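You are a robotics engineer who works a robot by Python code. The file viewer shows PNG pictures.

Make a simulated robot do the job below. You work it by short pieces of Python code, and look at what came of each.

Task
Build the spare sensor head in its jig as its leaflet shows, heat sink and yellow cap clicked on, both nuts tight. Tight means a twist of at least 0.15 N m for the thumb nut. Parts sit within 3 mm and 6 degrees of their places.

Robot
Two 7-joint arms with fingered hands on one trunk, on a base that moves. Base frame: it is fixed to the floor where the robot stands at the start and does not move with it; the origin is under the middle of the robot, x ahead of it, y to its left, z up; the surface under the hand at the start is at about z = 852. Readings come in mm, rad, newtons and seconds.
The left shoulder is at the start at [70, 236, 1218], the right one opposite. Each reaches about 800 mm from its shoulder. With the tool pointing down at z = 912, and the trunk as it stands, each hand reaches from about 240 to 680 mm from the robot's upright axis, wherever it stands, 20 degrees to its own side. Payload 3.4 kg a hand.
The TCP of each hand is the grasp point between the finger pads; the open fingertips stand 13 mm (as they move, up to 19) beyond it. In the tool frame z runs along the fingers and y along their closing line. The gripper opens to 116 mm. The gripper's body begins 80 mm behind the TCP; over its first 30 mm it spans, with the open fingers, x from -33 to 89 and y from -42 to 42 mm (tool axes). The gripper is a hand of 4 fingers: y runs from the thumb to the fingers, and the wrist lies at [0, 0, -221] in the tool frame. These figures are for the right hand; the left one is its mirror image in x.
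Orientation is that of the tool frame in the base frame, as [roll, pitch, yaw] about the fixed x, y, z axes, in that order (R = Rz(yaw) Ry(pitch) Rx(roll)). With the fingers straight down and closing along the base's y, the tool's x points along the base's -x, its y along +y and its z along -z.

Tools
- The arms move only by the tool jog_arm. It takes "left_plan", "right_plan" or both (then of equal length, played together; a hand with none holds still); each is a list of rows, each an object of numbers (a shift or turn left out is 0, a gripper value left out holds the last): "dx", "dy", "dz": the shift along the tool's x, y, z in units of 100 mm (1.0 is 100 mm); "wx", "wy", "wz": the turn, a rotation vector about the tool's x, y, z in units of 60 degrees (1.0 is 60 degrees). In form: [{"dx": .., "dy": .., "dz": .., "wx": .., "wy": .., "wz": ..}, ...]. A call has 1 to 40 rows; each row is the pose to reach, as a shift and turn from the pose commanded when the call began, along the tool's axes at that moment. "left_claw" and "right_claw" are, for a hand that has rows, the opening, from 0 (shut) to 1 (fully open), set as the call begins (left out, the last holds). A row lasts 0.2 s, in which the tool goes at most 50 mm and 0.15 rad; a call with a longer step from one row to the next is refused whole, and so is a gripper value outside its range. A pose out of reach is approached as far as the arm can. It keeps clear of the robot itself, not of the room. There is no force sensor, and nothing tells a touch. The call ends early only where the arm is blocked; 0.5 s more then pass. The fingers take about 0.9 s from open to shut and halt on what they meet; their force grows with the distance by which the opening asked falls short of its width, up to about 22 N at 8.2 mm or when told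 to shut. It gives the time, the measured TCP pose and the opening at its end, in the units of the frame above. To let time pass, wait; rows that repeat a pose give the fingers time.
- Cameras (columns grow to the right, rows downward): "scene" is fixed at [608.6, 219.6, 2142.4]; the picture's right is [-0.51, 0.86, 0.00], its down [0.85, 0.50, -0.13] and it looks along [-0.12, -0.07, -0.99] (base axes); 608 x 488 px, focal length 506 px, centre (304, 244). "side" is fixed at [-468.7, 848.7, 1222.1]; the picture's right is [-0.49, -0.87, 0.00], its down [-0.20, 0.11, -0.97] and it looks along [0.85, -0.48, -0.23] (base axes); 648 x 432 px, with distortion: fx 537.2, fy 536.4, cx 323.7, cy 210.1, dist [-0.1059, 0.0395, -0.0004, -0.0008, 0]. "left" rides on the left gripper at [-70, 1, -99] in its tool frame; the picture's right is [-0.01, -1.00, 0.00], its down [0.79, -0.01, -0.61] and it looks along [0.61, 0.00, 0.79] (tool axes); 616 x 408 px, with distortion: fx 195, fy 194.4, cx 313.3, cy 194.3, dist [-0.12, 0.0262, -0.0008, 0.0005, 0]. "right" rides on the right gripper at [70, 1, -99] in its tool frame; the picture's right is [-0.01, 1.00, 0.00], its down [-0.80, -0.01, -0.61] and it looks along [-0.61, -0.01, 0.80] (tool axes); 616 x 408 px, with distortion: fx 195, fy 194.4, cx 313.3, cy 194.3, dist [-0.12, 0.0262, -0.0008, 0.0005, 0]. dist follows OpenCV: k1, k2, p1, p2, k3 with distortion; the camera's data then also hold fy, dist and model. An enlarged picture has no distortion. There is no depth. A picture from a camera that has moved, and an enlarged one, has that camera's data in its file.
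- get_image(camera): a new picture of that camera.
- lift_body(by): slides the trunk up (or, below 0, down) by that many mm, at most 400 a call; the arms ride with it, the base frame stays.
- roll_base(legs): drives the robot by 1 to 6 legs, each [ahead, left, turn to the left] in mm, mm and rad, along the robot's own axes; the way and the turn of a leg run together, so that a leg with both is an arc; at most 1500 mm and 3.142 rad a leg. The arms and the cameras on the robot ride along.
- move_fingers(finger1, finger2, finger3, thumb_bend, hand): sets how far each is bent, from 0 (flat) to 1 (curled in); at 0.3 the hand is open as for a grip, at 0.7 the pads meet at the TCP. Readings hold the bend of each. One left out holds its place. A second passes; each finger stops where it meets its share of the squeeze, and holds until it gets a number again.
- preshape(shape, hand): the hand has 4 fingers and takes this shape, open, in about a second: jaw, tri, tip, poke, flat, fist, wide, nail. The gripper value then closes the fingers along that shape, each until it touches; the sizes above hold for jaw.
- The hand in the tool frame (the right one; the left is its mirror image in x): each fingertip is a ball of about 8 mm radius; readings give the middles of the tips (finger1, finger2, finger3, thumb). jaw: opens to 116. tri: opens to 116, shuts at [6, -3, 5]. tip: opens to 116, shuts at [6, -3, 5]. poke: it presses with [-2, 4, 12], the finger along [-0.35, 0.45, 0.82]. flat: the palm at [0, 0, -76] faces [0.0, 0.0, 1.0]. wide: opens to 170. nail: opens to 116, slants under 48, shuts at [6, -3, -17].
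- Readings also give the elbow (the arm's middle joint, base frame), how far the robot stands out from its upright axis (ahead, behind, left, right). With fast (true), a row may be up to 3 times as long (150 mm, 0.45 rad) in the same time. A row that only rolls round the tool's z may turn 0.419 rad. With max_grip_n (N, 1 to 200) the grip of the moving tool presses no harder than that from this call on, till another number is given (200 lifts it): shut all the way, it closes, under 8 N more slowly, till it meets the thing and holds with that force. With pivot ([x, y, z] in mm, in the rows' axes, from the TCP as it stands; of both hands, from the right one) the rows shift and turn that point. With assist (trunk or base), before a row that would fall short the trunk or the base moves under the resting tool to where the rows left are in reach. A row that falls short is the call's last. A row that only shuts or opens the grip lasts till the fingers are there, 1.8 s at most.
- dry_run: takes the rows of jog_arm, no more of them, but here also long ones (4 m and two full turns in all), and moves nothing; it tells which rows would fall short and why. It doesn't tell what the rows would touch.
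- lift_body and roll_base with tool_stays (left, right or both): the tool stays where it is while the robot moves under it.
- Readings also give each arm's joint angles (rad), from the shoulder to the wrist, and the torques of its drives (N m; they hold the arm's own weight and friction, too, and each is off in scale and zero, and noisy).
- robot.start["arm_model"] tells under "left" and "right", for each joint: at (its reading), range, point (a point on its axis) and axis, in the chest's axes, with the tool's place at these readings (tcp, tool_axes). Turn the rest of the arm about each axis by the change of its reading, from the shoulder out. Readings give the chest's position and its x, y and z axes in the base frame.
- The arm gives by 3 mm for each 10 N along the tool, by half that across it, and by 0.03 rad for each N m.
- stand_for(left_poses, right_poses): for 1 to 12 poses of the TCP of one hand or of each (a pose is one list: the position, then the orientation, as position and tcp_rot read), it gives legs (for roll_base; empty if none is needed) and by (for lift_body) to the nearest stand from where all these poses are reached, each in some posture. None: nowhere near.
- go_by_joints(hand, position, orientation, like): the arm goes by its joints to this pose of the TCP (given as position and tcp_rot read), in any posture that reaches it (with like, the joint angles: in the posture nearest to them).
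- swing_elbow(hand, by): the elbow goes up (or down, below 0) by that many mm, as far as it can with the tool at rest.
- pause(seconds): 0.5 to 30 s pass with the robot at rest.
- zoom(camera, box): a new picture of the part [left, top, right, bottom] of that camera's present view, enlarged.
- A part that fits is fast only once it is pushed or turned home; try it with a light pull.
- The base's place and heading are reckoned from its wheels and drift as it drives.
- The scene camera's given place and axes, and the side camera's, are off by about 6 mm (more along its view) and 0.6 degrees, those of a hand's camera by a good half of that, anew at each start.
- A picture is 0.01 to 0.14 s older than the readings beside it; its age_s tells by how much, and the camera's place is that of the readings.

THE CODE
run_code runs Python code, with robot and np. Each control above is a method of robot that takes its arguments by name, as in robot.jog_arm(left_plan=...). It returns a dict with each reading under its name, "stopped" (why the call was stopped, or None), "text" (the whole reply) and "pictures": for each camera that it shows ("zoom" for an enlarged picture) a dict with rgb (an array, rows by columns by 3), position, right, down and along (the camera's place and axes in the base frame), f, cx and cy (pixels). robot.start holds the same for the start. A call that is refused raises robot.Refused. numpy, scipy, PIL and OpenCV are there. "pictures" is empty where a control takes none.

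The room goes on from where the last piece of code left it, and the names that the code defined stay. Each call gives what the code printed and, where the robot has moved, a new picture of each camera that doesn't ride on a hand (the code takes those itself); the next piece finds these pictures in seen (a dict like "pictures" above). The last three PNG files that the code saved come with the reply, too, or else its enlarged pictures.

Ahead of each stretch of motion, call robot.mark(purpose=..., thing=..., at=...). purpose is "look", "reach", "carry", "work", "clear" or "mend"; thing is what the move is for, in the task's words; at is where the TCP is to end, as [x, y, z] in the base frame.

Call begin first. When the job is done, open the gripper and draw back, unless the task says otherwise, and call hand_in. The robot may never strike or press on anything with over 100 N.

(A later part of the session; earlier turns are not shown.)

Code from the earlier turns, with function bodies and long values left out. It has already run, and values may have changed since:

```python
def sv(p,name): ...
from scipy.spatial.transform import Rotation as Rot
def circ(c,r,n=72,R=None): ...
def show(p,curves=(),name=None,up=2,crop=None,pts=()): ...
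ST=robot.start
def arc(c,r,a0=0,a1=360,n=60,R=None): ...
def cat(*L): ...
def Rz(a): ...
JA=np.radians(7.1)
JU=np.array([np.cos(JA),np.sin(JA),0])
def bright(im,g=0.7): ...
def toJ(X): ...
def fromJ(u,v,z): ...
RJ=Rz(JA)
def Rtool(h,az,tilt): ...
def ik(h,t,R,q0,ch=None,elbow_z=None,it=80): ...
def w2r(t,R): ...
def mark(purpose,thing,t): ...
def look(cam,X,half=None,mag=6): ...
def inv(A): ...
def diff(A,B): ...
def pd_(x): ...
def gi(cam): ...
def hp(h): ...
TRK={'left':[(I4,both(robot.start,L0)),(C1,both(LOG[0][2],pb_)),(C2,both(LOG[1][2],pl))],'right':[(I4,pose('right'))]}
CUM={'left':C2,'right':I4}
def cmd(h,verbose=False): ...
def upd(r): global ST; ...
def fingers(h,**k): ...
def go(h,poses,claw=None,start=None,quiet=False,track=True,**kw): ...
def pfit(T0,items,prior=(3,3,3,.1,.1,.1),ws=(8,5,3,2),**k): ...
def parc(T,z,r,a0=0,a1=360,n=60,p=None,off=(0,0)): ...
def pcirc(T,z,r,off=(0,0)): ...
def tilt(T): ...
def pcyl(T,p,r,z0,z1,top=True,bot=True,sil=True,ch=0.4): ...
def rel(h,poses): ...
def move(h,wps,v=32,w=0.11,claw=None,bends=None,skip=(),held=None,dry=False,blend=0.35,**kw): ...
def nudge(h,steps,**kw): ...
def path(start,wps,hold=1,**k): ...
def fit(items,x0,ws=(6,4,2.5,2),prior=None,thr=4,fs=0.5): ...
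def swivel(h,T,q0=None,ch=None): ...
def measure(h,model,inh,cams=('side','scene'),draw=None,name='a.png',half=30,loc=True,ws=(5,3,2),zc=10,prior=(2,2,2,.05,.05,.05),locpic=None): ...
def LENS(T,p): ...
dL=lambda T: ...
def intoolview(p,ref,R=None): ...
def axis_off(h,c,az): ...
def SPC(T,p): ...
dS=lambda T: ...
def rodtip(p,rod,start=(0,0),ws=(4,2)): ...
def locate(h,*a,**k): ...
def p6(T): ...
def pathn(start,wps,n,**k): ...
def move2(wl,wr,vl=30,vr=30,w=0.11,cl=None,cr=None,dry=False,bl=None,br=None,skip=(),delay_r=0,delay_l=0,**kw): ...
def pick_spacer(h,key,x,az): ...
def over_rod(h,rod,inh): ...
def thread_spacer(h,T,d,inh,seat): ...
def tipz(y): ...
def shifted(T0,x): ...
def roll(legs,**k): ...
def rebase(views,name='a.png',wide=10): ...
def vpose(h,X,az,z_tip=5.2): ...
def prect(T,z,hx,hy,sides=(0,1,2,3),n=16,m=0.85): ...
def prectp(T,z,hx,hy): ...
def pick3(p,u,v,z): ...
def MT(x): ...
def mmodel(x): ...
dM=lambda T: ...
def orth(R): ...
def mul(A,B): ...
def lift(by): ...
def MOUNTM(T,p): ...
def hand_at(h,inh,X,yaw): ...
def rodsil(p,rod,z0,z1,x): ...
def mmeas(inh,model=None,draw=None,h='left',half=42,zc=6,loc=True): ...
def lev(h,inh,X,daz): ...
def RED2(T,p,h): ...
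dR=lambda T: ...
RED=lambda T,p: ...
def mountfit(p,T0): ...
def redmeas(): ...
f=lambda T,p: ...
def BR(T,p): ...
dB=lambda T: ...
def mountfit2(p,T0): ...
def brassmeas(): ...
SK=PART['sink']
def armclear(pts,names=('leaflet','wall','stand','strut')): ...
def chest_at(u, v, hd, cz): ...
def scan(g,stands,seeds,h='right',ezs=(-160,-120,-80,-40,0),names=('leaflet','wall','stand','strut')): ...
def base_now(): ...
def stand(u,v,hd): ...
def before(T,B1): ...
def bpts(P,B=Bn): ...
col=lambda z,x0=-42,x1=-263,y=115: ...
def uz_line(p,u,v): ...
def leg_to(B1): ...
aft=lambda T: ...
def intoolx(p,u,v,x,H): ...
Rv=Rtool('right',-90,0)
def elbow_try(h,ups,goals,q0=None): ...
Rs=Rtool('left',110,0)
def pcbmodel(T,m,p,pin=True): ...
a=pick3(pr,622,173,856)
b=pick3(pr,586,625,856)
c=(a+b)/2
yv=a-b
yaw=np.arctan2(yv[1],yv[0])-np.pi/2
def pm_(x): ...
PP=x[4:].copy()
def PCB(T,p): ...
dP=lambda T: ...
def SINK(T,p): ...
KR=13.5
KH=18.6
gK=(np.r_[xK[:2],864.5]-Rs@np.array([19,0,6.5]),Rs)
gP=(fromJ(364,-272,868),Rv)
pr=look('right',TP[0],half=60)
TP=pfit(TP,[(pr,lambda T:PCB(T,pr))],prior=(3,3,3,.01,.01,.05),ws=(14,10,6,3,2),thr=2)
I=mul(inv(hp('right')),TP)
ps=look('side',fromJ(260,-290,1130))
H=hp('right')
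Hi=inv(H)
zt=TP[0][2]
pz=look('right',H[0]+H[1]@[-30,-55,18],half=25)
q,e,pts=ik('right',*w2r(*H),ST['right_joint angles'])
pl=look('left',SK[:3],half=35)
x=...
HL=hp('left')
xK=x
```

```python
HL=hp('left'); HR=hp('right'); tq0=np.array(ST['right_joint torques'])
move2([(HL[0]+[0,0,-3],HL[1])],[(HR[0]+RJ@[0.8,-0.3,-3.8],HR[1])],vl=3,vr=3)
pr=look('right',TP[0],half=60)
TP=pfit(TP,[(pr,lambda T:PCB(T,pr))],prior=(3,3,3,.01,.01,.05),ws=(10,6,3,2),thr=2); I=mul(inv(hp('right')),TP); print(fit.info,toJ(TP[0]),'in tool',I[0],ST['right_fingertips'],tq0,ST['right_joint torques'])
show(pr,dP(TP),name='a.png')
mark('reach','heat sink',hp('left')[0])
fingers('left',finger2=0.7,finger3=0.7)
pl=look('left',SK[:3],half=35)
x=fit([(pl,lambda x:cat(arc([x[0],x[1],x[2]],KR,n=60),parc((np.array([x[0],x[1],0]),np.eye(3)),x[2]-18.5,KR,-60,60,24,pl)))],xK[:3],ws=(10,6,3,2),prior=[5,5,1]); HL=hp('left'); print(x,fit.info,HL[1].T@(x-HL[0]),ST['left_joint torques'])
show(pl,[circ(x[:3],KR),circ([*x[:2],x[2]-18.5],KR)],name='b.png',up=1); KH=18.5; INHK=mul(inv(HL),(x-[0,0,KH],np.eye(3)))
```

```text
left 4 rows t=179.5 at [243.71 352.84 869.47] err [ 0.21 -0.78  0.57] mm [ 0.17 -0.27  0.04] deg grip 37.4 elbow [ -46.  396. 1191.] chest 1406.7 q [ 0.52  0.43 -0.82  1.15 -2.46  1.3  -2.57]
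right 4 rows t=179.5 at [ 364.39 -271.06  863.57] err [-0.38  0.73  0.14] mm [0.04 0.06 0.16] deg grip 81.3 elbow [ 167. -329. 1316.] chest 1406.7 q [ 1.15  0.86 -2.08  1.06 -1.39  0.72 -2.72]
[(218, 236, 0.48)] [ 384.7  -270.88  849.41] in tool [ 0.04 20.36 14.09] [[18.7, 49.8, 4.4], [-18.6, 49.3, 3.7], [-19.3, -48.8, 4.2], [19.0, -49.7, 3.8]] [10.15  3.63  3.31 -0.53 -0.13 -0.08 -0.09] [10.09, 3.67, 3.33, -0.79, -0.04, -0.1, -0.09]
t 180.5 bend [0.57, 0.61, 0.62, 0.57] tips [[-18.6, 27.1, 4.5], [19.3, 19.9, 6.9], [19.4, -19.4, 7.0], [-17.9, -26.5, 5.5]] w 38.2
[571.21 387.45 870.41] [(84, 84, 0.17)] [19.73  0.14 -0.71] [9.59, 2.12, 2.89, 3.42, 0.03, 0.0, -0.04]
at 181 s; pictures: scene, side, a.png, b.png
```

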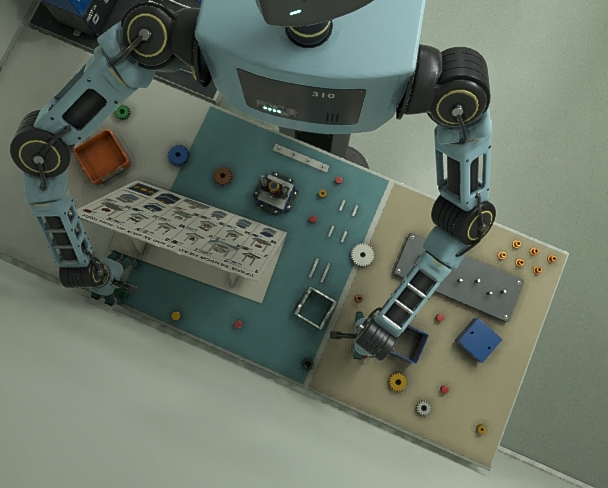

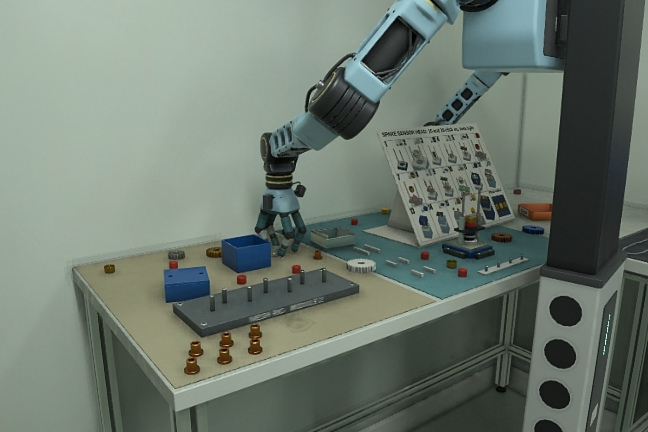

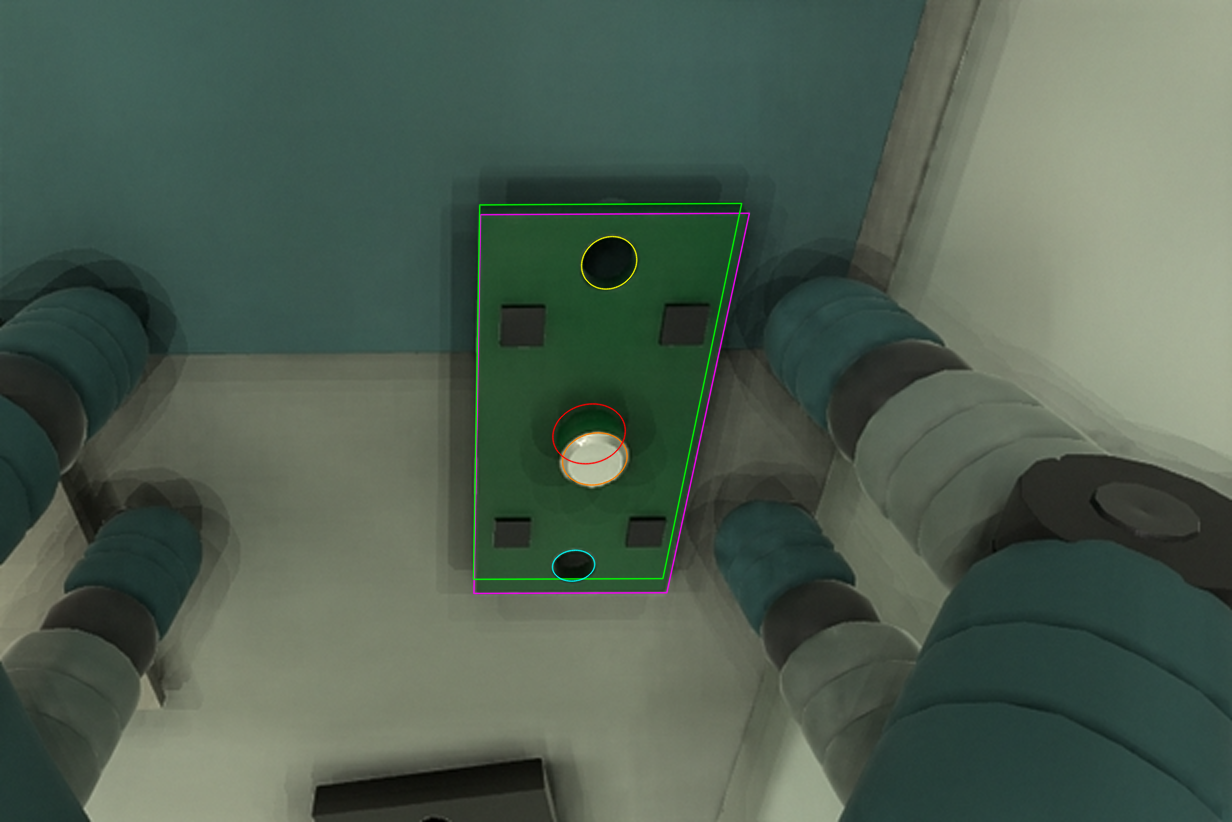

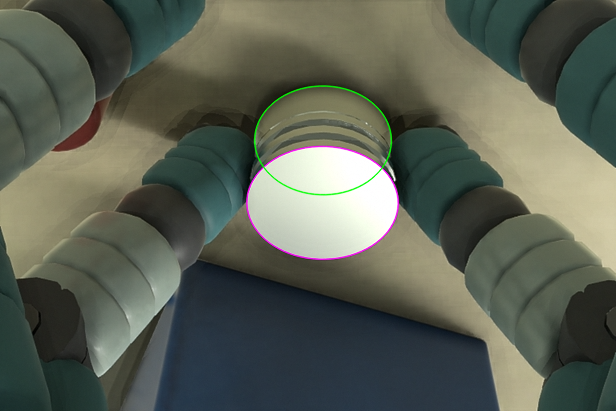

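```python
mark('work','circuit board',hp('right')[0])
fingers('right',finger1=0.593,finger2=0.593)
H=hp('right'); T0=(H[0]+H[1]@[0,0,14.1],TP[1]); pr=look('right',T0[0],half=55)
show(pr,dP(T0),name='a.png'); print(ST['right_joint torques'])
```

```text
t 181.4 bend [0.43, 0.58, 0.41, 0.42] tips [[20.3, 46.9, 4.9], [-18.9, 25.9, 4.3], [-19.3, -48.8, 4.2], [19.0, -49.7, 3.8]] w 81.2
[7.48, 4.26, 1.33, 1.67, 0.13, 1.2, -0.12]
at 182 s; pictures: scene, side, a.png
```

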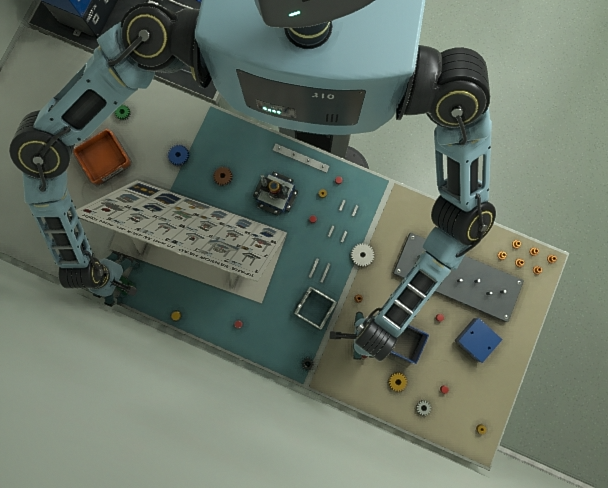

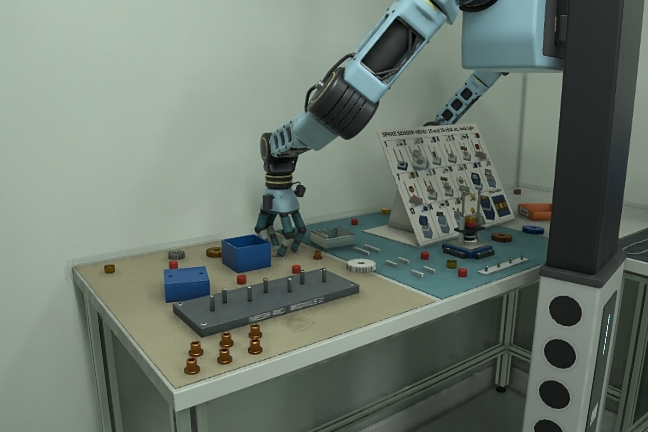

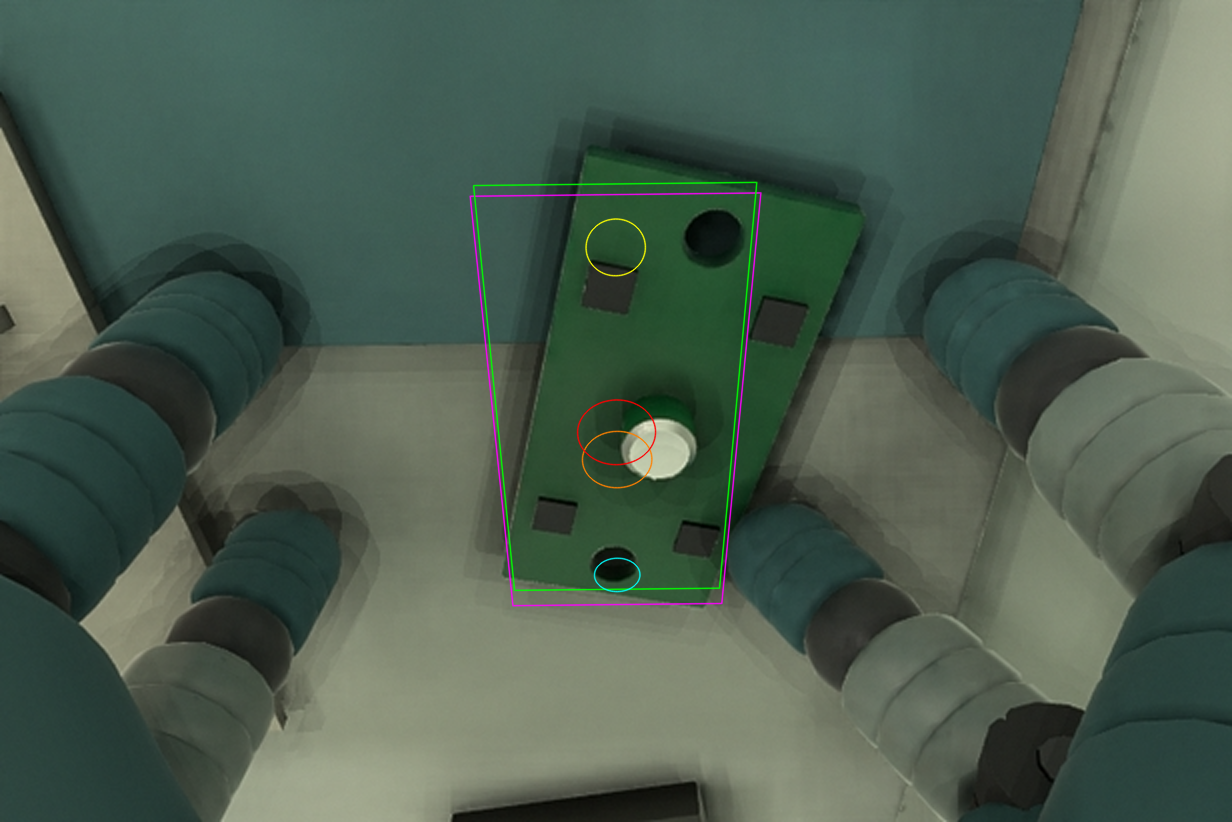

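```python
H=hp('right'); print('hand',toJ(H[0]),'cmd',toJ(cmd('right')[0]),pd_(diff(H,cmd('right'))))
a=pick3(pr,713,238,853.5); b=pick3(pr,615,565,853.5); yv=a-b; T0=(np.r_[((a+b)/2)[:2],849.8],Rz(np.arctan2(yv[1],yv[0])-np.pi/2))
T1=pfit(T0,[(pr,lambda T:PCB(T,pr))],prior=(3,3,3,.05,.05,.05),ws=(8,5,3,2),thr=2); I=mul(inv(H),T1); print(fit.info,toJ(T1[0]),tilt(T1),'in tool',I[0],'yaw',np.degrees(np.arctan2(T1[1][1,0],T1[1][0,0])-JA))
pz=look('right',H[0]+H[1]@[19,50,14],half=18); show(pz,name='a.png')
pz=look('right',H[0]+H[1]@[14,-25,14],half=12); show(pz,name='b.png',up=1);
```

```text
hand [ 367.08 -271.74  863.68] cmd [ 364.53 -271.45  863.5 ] [2.57 0.02 0.18] mm [ 0.08 -0.32 -0.13] deg
[(216, 236, 0.44)] [ 372.74 -269.83  849.83] [ 0.27 -1.53] in tool [ 1.87  5.62 13.87] yaw -13.287864709201747
at 182 s; pictures: a.png, b.png
```

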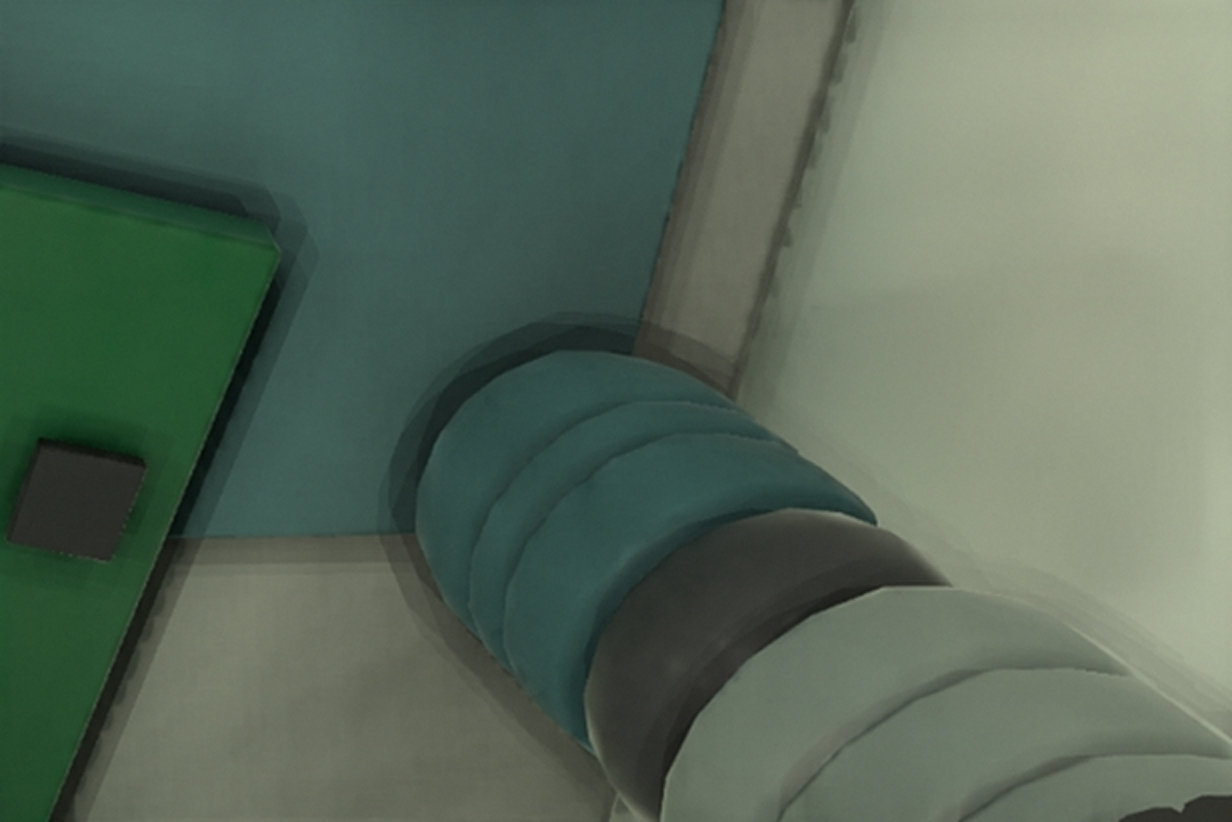

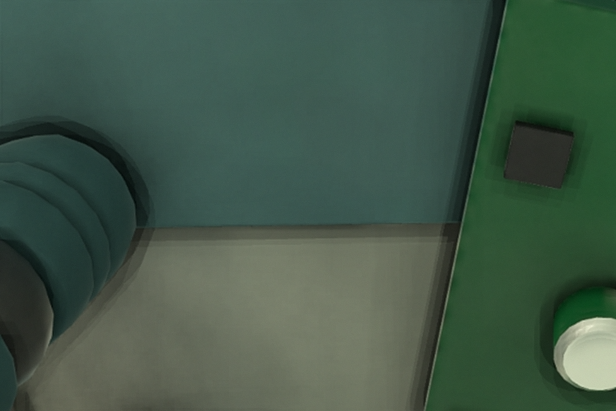

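```python
C=cmd('right'); Rp=Rot.from_rotvec(JU*np.radians(1.5)).as_matrix()@C[1]
mark('work','circuit board',C[0]+[0,0,1])
g=(C[0]+[0,0,1.1],Rp); go('right',[g]*4,start=C)
print(ST['right_fingertips'],ST['right_bend'],ST['right_joint torques'])
H=hp('right'); T0=(H[0]+H[1]@[0,0,15],TP[1]); pr=look('right',T0[0],half=55)
show(pr,dP(T0),name='a.png');
```

```text
right 4 rows t=182.9 at [ 364.13 -272.27  865.23] err [-0.29 -0.87  0.63] mm [ 0.15 -0.1  -0.09] deg grip 62.2 elbow [ 161. -333. 1311.] chest 1405.8 q [ 1.14  0.88 -2.06  1.06 -1.35  0.71 -2.76]
[[18.9, 26.3, 4.9], [-19.4, 23.7, 4.3], [-19.3, -48.8, 4.2], [19.0, -49.7, 3.8]] [0.57, 0.59, 0.41, 0.42] [9.84, 3.62, 3.47, -0.73, -0.04, 0.09, -0.11]
at 183 s; pictures: scene, side, a.png
```

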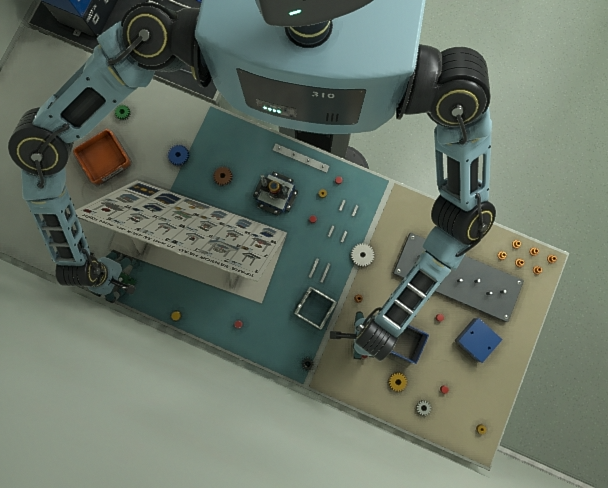

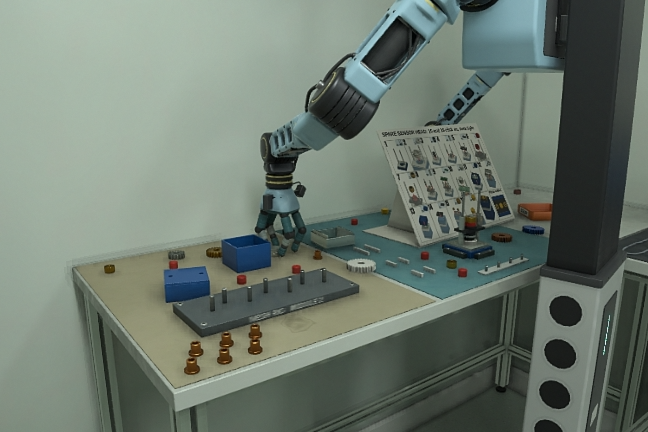

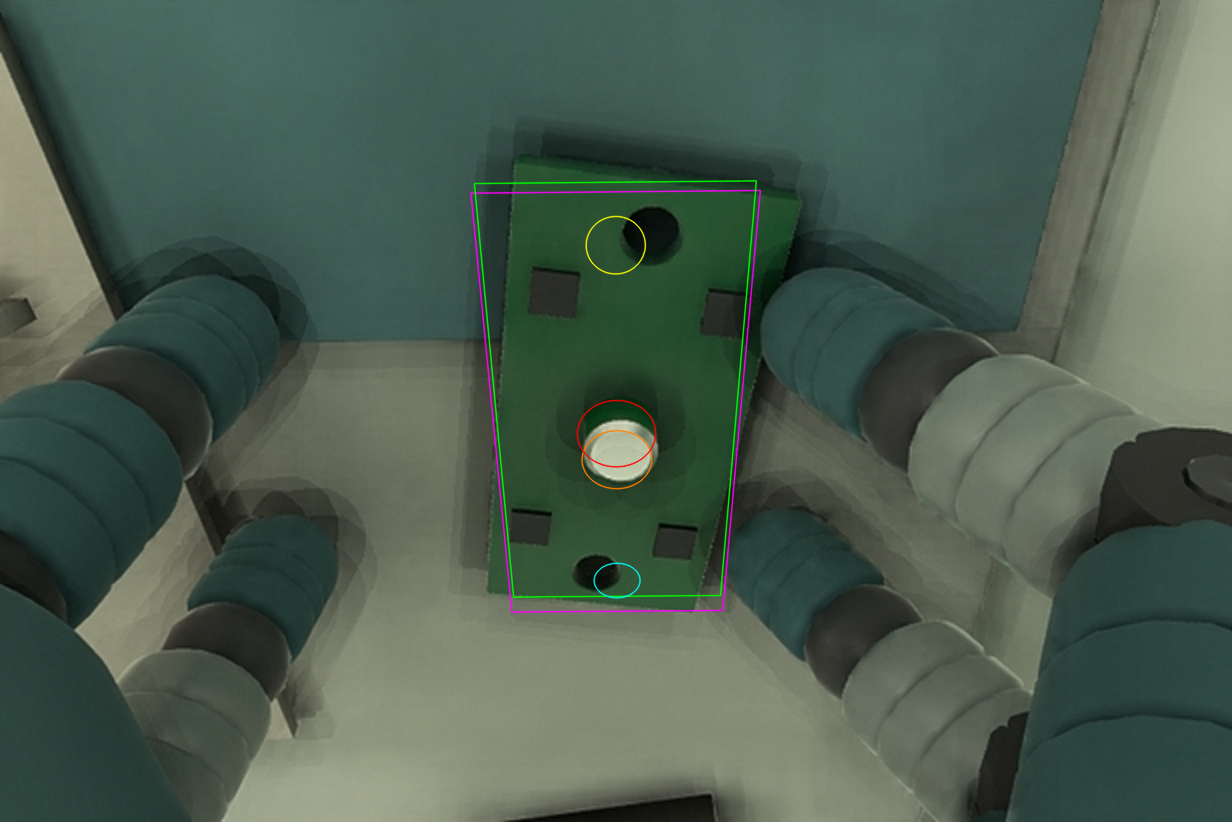

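```python
a=pick3(pr,651,236,854); b=pick3(pr,596,572,853); yv=a-b; T0=(np.r_[((a+b)/2)[:2],849.8],Rz(np.arctan2(yv[1],yv[0])-np.pi/2))
T1=pfit(T0,[(pr,lambda T:PCB(T,pr))],prior=(3,3,3,.05,.05,.05),ws=(8,5,3,2),thr=2); I=mul(inv(H),T1); yw=np.degrees(np.arctan2(T1[1][1,0],T1[1][0,0])-JA); print(fit.info,toJ(T1[0]),tilt(T1),'in tool',I[0],'yaw',yw)
TP=T1
Rg=Rot.from_rotvec(JU*np.radians(1.6)).as_matrix()@Rtool('right',-90+yw,0)
g=(np.r_[T1[0][:2],H[0][2]+1.5],Rg)
mark('reach','circuit board',g[0]-[0,0,21])
q_,C=rel('right',[(H[0]+[0,0,1.5],H[1]),(H[0]+[0,0,1.5],H[1])]+path((H[0]+[0,0,1.5],H[1]),[g],w=0.06))
go('right',q_,claw=0.40,start=C)
print(ST['right_shape'],ST['right_fingertips'],ST['right_bend'],ST['right_joint torques'])
H=hp('right'); pr=look('right',TP[0],half=55)
TP=pfit(TP,[(pr,lambda T:PCB(T,pr))],prior=(3,3,3,.05,.05,.05),ws=(10,6,3,2),thr=2); I=mul(inv(H),TP); print(fit.info,toJ(TP[0]),tilt(TP),'in tool',I[0],I[1].round(3))
show(pr,dP(TP),name='a.png')
elbow_try('right',(0.1,15,20,25),[(H[0]-[0,0,21],H[1])])
```

```text
[(215, 236, 0.43)] [ 364.66 -270.62  849.75] [ 0.22 -0.87] in tool [ 1.18  0.55 15.52] yaw -8.154423094052314
right 8 rows t=184.9 at [ 365.2  -270.38  866.09] err [ 0.33 -0.2  -0.28] mm [ 0.17  0.01 -0.04] deg grip 46.1 elbow [ 166. -332. 1314.] chest 1405.8 q [ 1.15  0.88 -2.06  1.07 -1.36  0.71 -2.61]
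nail [[19.3, 28.7, -14.0], [-18.9, 28.0, -14.2], [-17.9, -27.6, -13.9], [19.0, -28.0, -13.5]] [0.58, 0.58, 0.58, 0.48] [9.94, 3.48, 3.23, -0.63, -0.08, 0.1, -0.06]
[(214, 236, 0.46)] [ 364.99 -271.03  849.29] [ 0.17 -1.01] in tool [-1.16 -0.03 16.78] [[ 0.01  1.    0.01]
 [ 1.   -0.01  0.  ]
 [ 0.    0.01 -1.  ]]
0.1 [ 1.14  0.87 -2.05  1.05 -1.36  0.72 -2.61] 0.0 -1
     [1.06, 0.81, -2.02, 0.94, -1.31, 0.7, -2.67] 0.0 [167.0, -322.0, 1293.0] (-1, 'leaflet')
15 [ 1.27  0.81 -2.32  1.05 -1.15  0.63 -2.65] 0.0 14
     [1.18, 0.75, -2.27, 0.94, -1.09, 0.62, -2.72] 0.0 [179.0, -311.0, 1305.0] (5, 'leaflet')
20 [ 1.31  0.78 -2.42  1.05 -1.05  0.59 -2.68] 0.0 19
     [1.21, 0.73, -2.36, 0.94, -1.0, 0.59, -2.75] 0.0 [183.0, -306.0, 1309.0] (8, 'leaflet')
25 [ 1.35  0.74 -2.52  1.05 -0.94  0.56 -2.73] 0.0 24
     [1.25, 0.7, -2.46, 0.94, -0.9, 0.56, -2.79] 0.0 [188.0, -300.0, 1313.0] (10, 'leaflet')
at 185 s; pictures: scene, side, a.png
```

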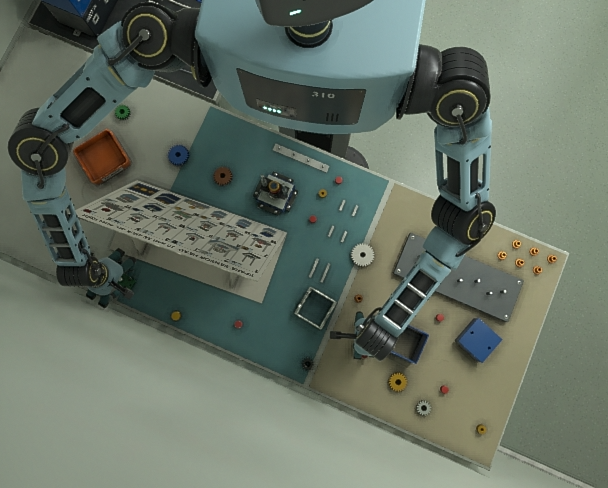

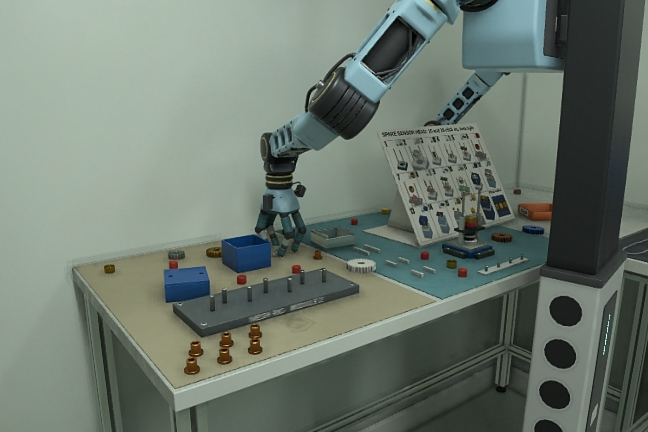

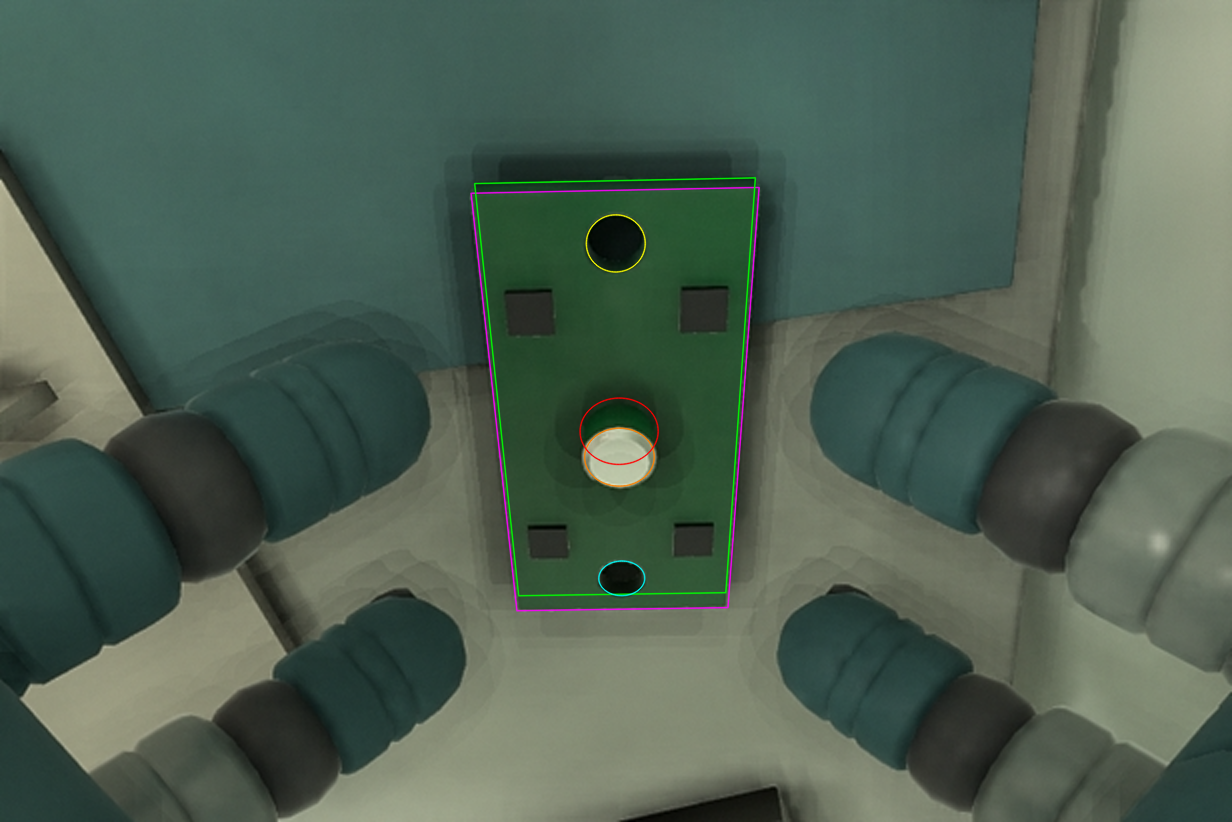

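```python
C0=cmd('right')
r=upd(robot.swing_elbow(hand='right',by=20)); print(r['stopped'],ST['time_s'],toJ(ST['right_elbow']),ST['right_joint angles'],ST['chest position'])
gi('right'); TRK['right']=[(CUM['right'],hp('right'))]; print(toJ(hp('right')[0]))
def pcbmeas(T,name='a.png',half=50,cams=()):
    H=hp('right'); pr=look('right',T[0],half=half); P=[pr]+[look(c,T[0]) for c in cams]
    T=pfit(T,[(pr,lambda T:PCB(T,pr))],prior=(3,3,3,.05,.05,.05),ws=(10,6,3,2),thr=2); I=mul(inv(H),T)
    print(fit.info,toJ(T[0]),tilt(T),'yaw %.2f'%np.degrees(np.arctan2(T[1][1,0],T[1][0,0])-JA),'in tool',I[0],np.degrees(I[1][:2,2]),'\n',ST['right_fingertips'],ST['right_joint torques'])
    if name: show(pr,dP(T),name=name)
    pcbmeas.P=P; return T,I
TP,I=pcbmeas(TP,None)
H=hp('right'); dz=I[0][2]-(-14+9.8)-1.5
move('right',[(H[0]+H[1]@[I[0][0]+2.5,I[0][1],dz],H[1])],v=8)
TP,I=pcbmeas(TP)
q,e,pts=ik('right',*w2r(*hp('right')),ST['right_joint angles']); print(armclear(pts,('leaflet',)))
```

```text
None 185.8 [ 176.96 -316.7  1329.9 ] [1.269, 0.805, -2.334, 1.052, -1.127, 0.613, -2.667] [211.4, -5.7, 1408.6]
[ 365.33 -270.13  866.  ]
[(211, 236, 0.45)] [ 365.01 -271.11  849.37] [ 0.12 -1.16] yaw -7.71 in tool [-1.53 -0.1  16.59] [0.67 0.01] 
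 [[19.3, 28.7, -14.0], [-18.9, 28.0, -14.2], [-17.9, -27.6, -13.9], [19.0, -28.0, -13.5]] [11.28, 2.73, 2.6, -1.25, -0.06, -0.02, -0.06]
right 6 rows t=187.3 at [ 364.9  -268.17  846.18] err [-0.51  0.32 -0.57] mm [-0.11 -0.04  0.01] deg grip 45.9 elbow [ 173. -313. 1305.] chest 1408.3 q [ 1.13  0.78 -2.17  0.95 -1.2   0.65 -2.69]
[(217, 236, 0.44)] [ 364.56 -270.29  849.07] [ 0.32 -1.47] yaw -7.72 in tool [-2.06 -0.05 -2.95] [0.28 0.29] 
 [[19.3, 28.7, -14.0], [-18.9, 28.0, -14.2], [-17.9, -27.6, -13.9], [19.0, -28.0, -13.5]] [10.62, 3.67, 2.82, -0.59, -0.18, -0.06, -0.06]
[(146, 'leaflet'), (4, 'leaflet')]
at 187 s; pictures: scene, side, a.png
```

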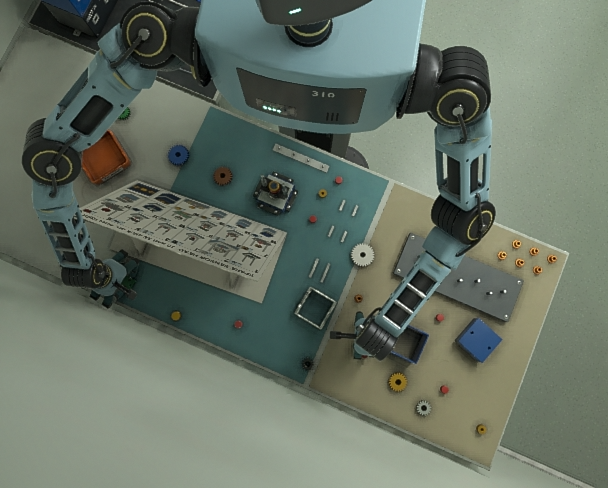

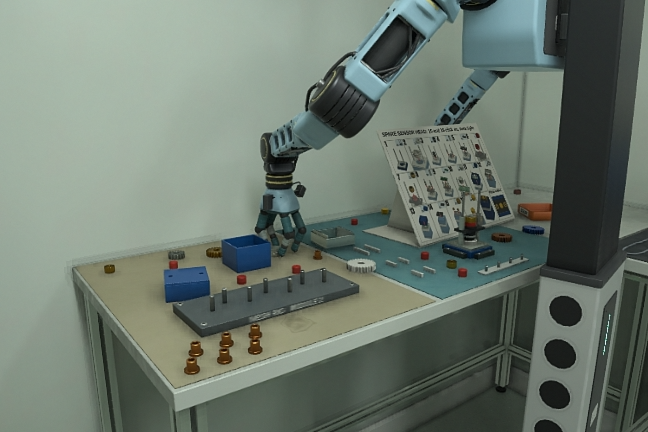

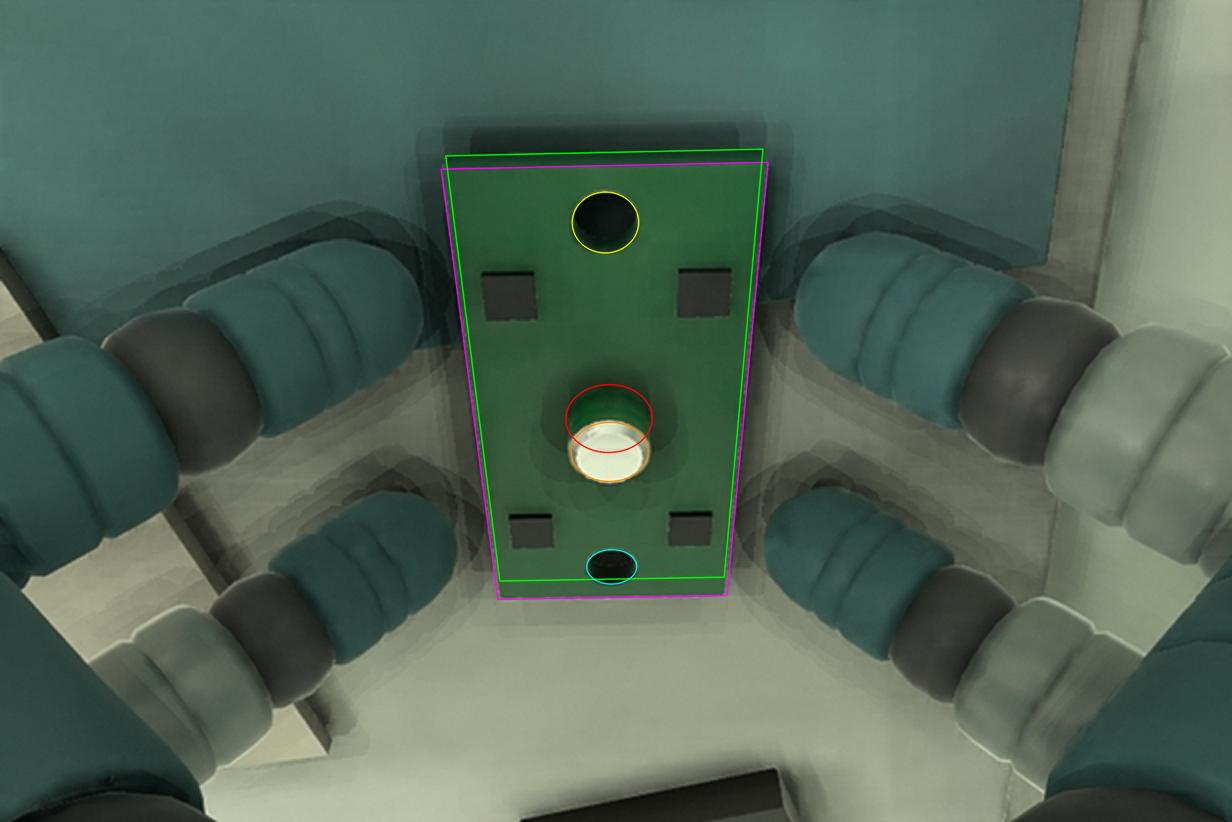

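```python
nudge('right',[[0,0,-1.4],[0,0,-2.6],[0,0,-2.6]],track=False)
TP,I=pcbmeas(TP)
```

```text
right 3 rows t=188.0 at [ 364.73 -267.53  845.19] err [-0.45  0.75  1.39] mm [ 0.1  -0.08  0.04] deg grip 45.9 elbow [ 169. -316. 1301.] chest 1406.9 q [ 1.1   0.8  -2.1   0.95 -1.25  0.67 -2.68]
[(212, 236, 0.43)] [ 364.32 -270.12  849.57] [ 0.17 -1.54] yaw -7.69 in tool [-2.48 -0.05 -4.47] [0.34 0.21] 
 [[19.3, 28.7, -14.0], [-18.9, 28.0, -14.2], [-17.9, -27.6, -13.9], [19.0, -28.0, -13.5]] [9.14, 4.19, 2.58, -0.55, -0.14, 0.12, -0.07]
at 188 s; pictures: scene, side, a.png
```

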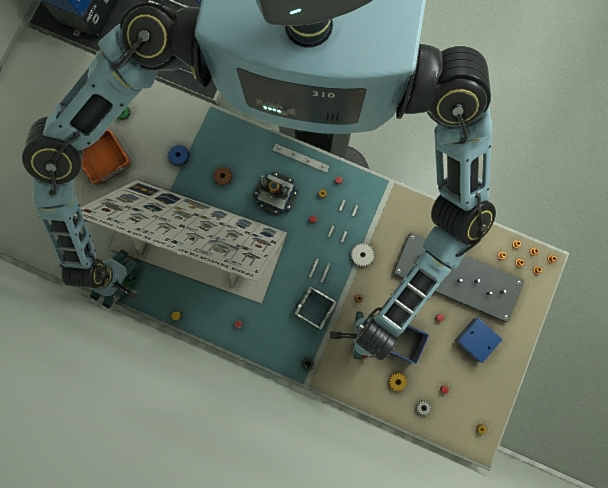

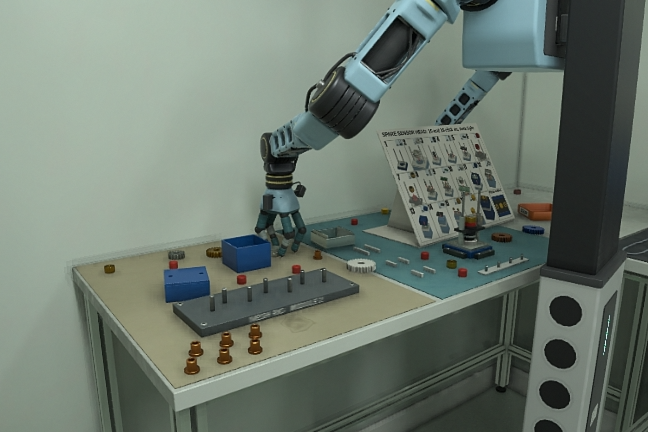

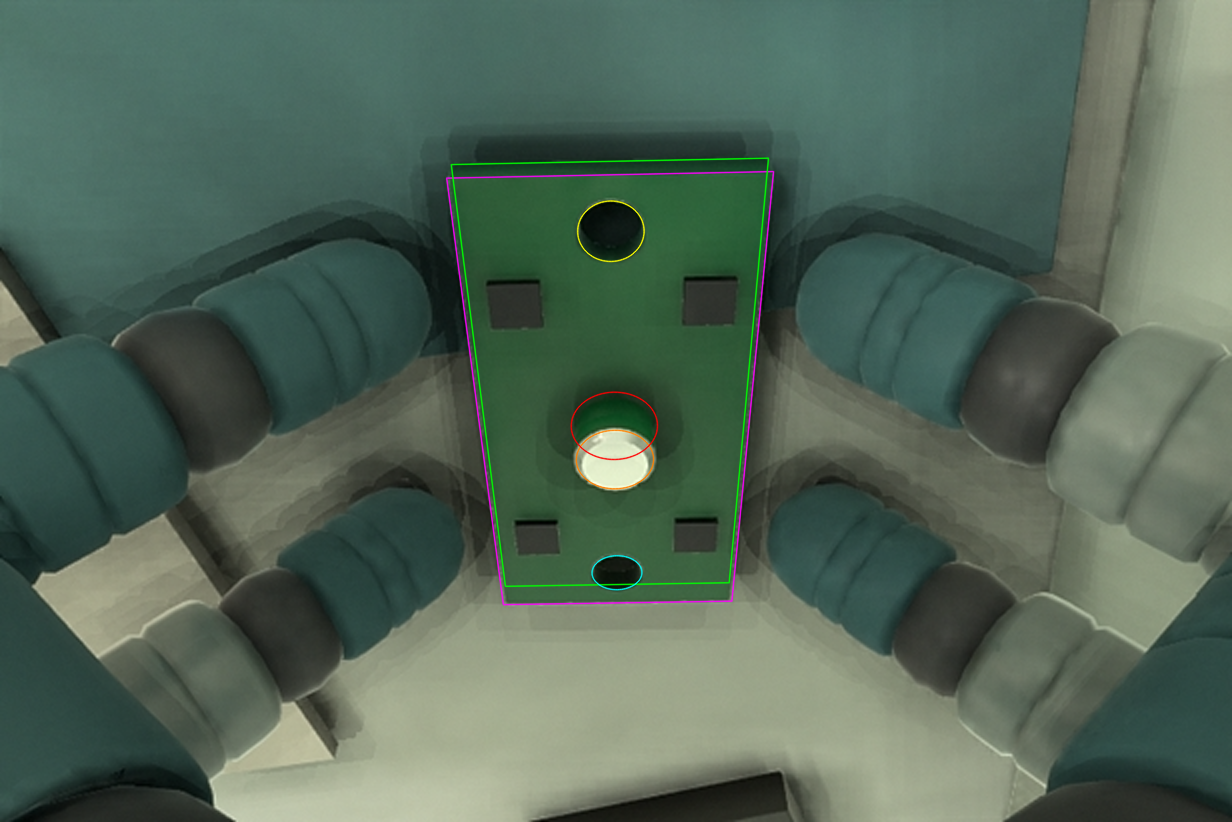

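```python
C=cmd('right'); go('right',[C],claw=0.0,start=C,track=False,max_grip_n=5)
TP,I=pcbmeas(TP); print(ST['right_bend'])
```

```text
right 1 rows t=188.9 at [ 364.94 -267.73  844.54] err [-0.22  0.57  0.74] mm [-0.03 -0.01 -0.02] deg grip 25.6 elbow [ 169. -316. 1301.] chest 1406.9 q [ 1.1   0.79 -2.1   0.95 -1.25  0.67 -2.68]
[(192, 236, 0.46)] [ 364.85 -270.21  849.92] [ 0.43 -1.21] yaw -8.00 in tool [-2.3   0.24 -5.45] [0.56 0.35] 
 [[19.4, 21.1, -16.5], [-18.8, 22.6, -17.3], [-18.5, -22.1, -16.9], [18.7, -20.0, -16.5]] [11.21, 4.61, 2.97, -0.55, -0.14, 0.03, -0.04]
[0.66, 0.64, 0.64, 0.48]
at 189 s; pictures: scene, side, a.png
```

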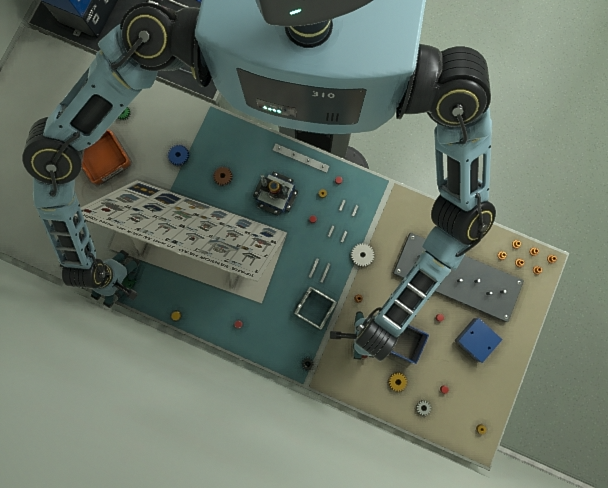

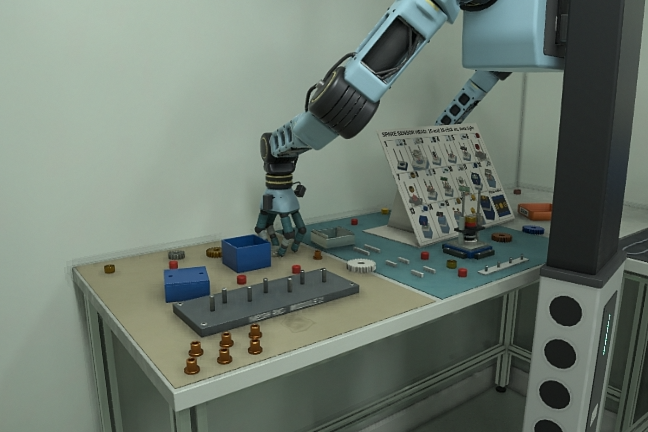

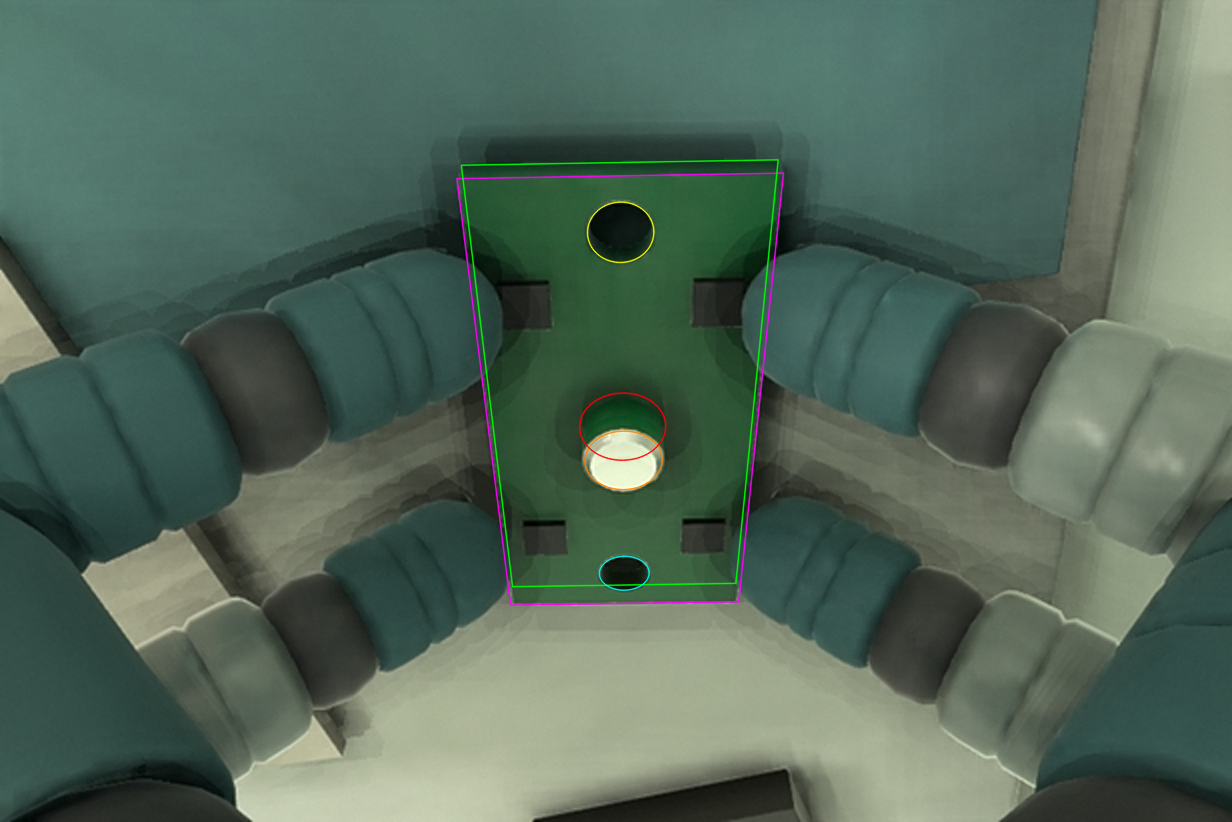

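```python
mark('carry','circuit board',fromJ(0,0,1000))
nudge('right',[[0,0,4],[0,0,10],[0,0,14],[0,0,14]])
T0=mul(hp('right'),I); TP2,I2=pcbmeas(T0); print(ST['right_bend'],ST['right_grip_width'])
```

```text
right 4 rows t=190.0 at [ 364.89 -268.33  858.69] err [-0.19 -0.03  0.89] mm [-0.03  0.   -0.03] deg grip 20.8 elbow [ 168. -326. 1312.] chest 1407.4 q [ 1.15  0.84 -2.12  1.02 -1.29  0.68 -2.63]
[(156, 236, 0.47)] [ 364.97 -270.83  863.03] [ 1.09 -0.64] yaw -8.34 in tool [-2.33  0.42 -4.41] [1.23 0.92] 
 [[19.0, 19.3, -16.0], [-19.2, 19.0, -16.5], [-19.0, -18.8, -17.2], [19.8, -19.8, -17.0]] [11.43, 4.07, 3.35, -0.51, -0.09, 0.09, -0.1]
[0.67, 0.67, 0.67, 0.48] 20.8
at 190 s; pictures: scene, side, a.png
```

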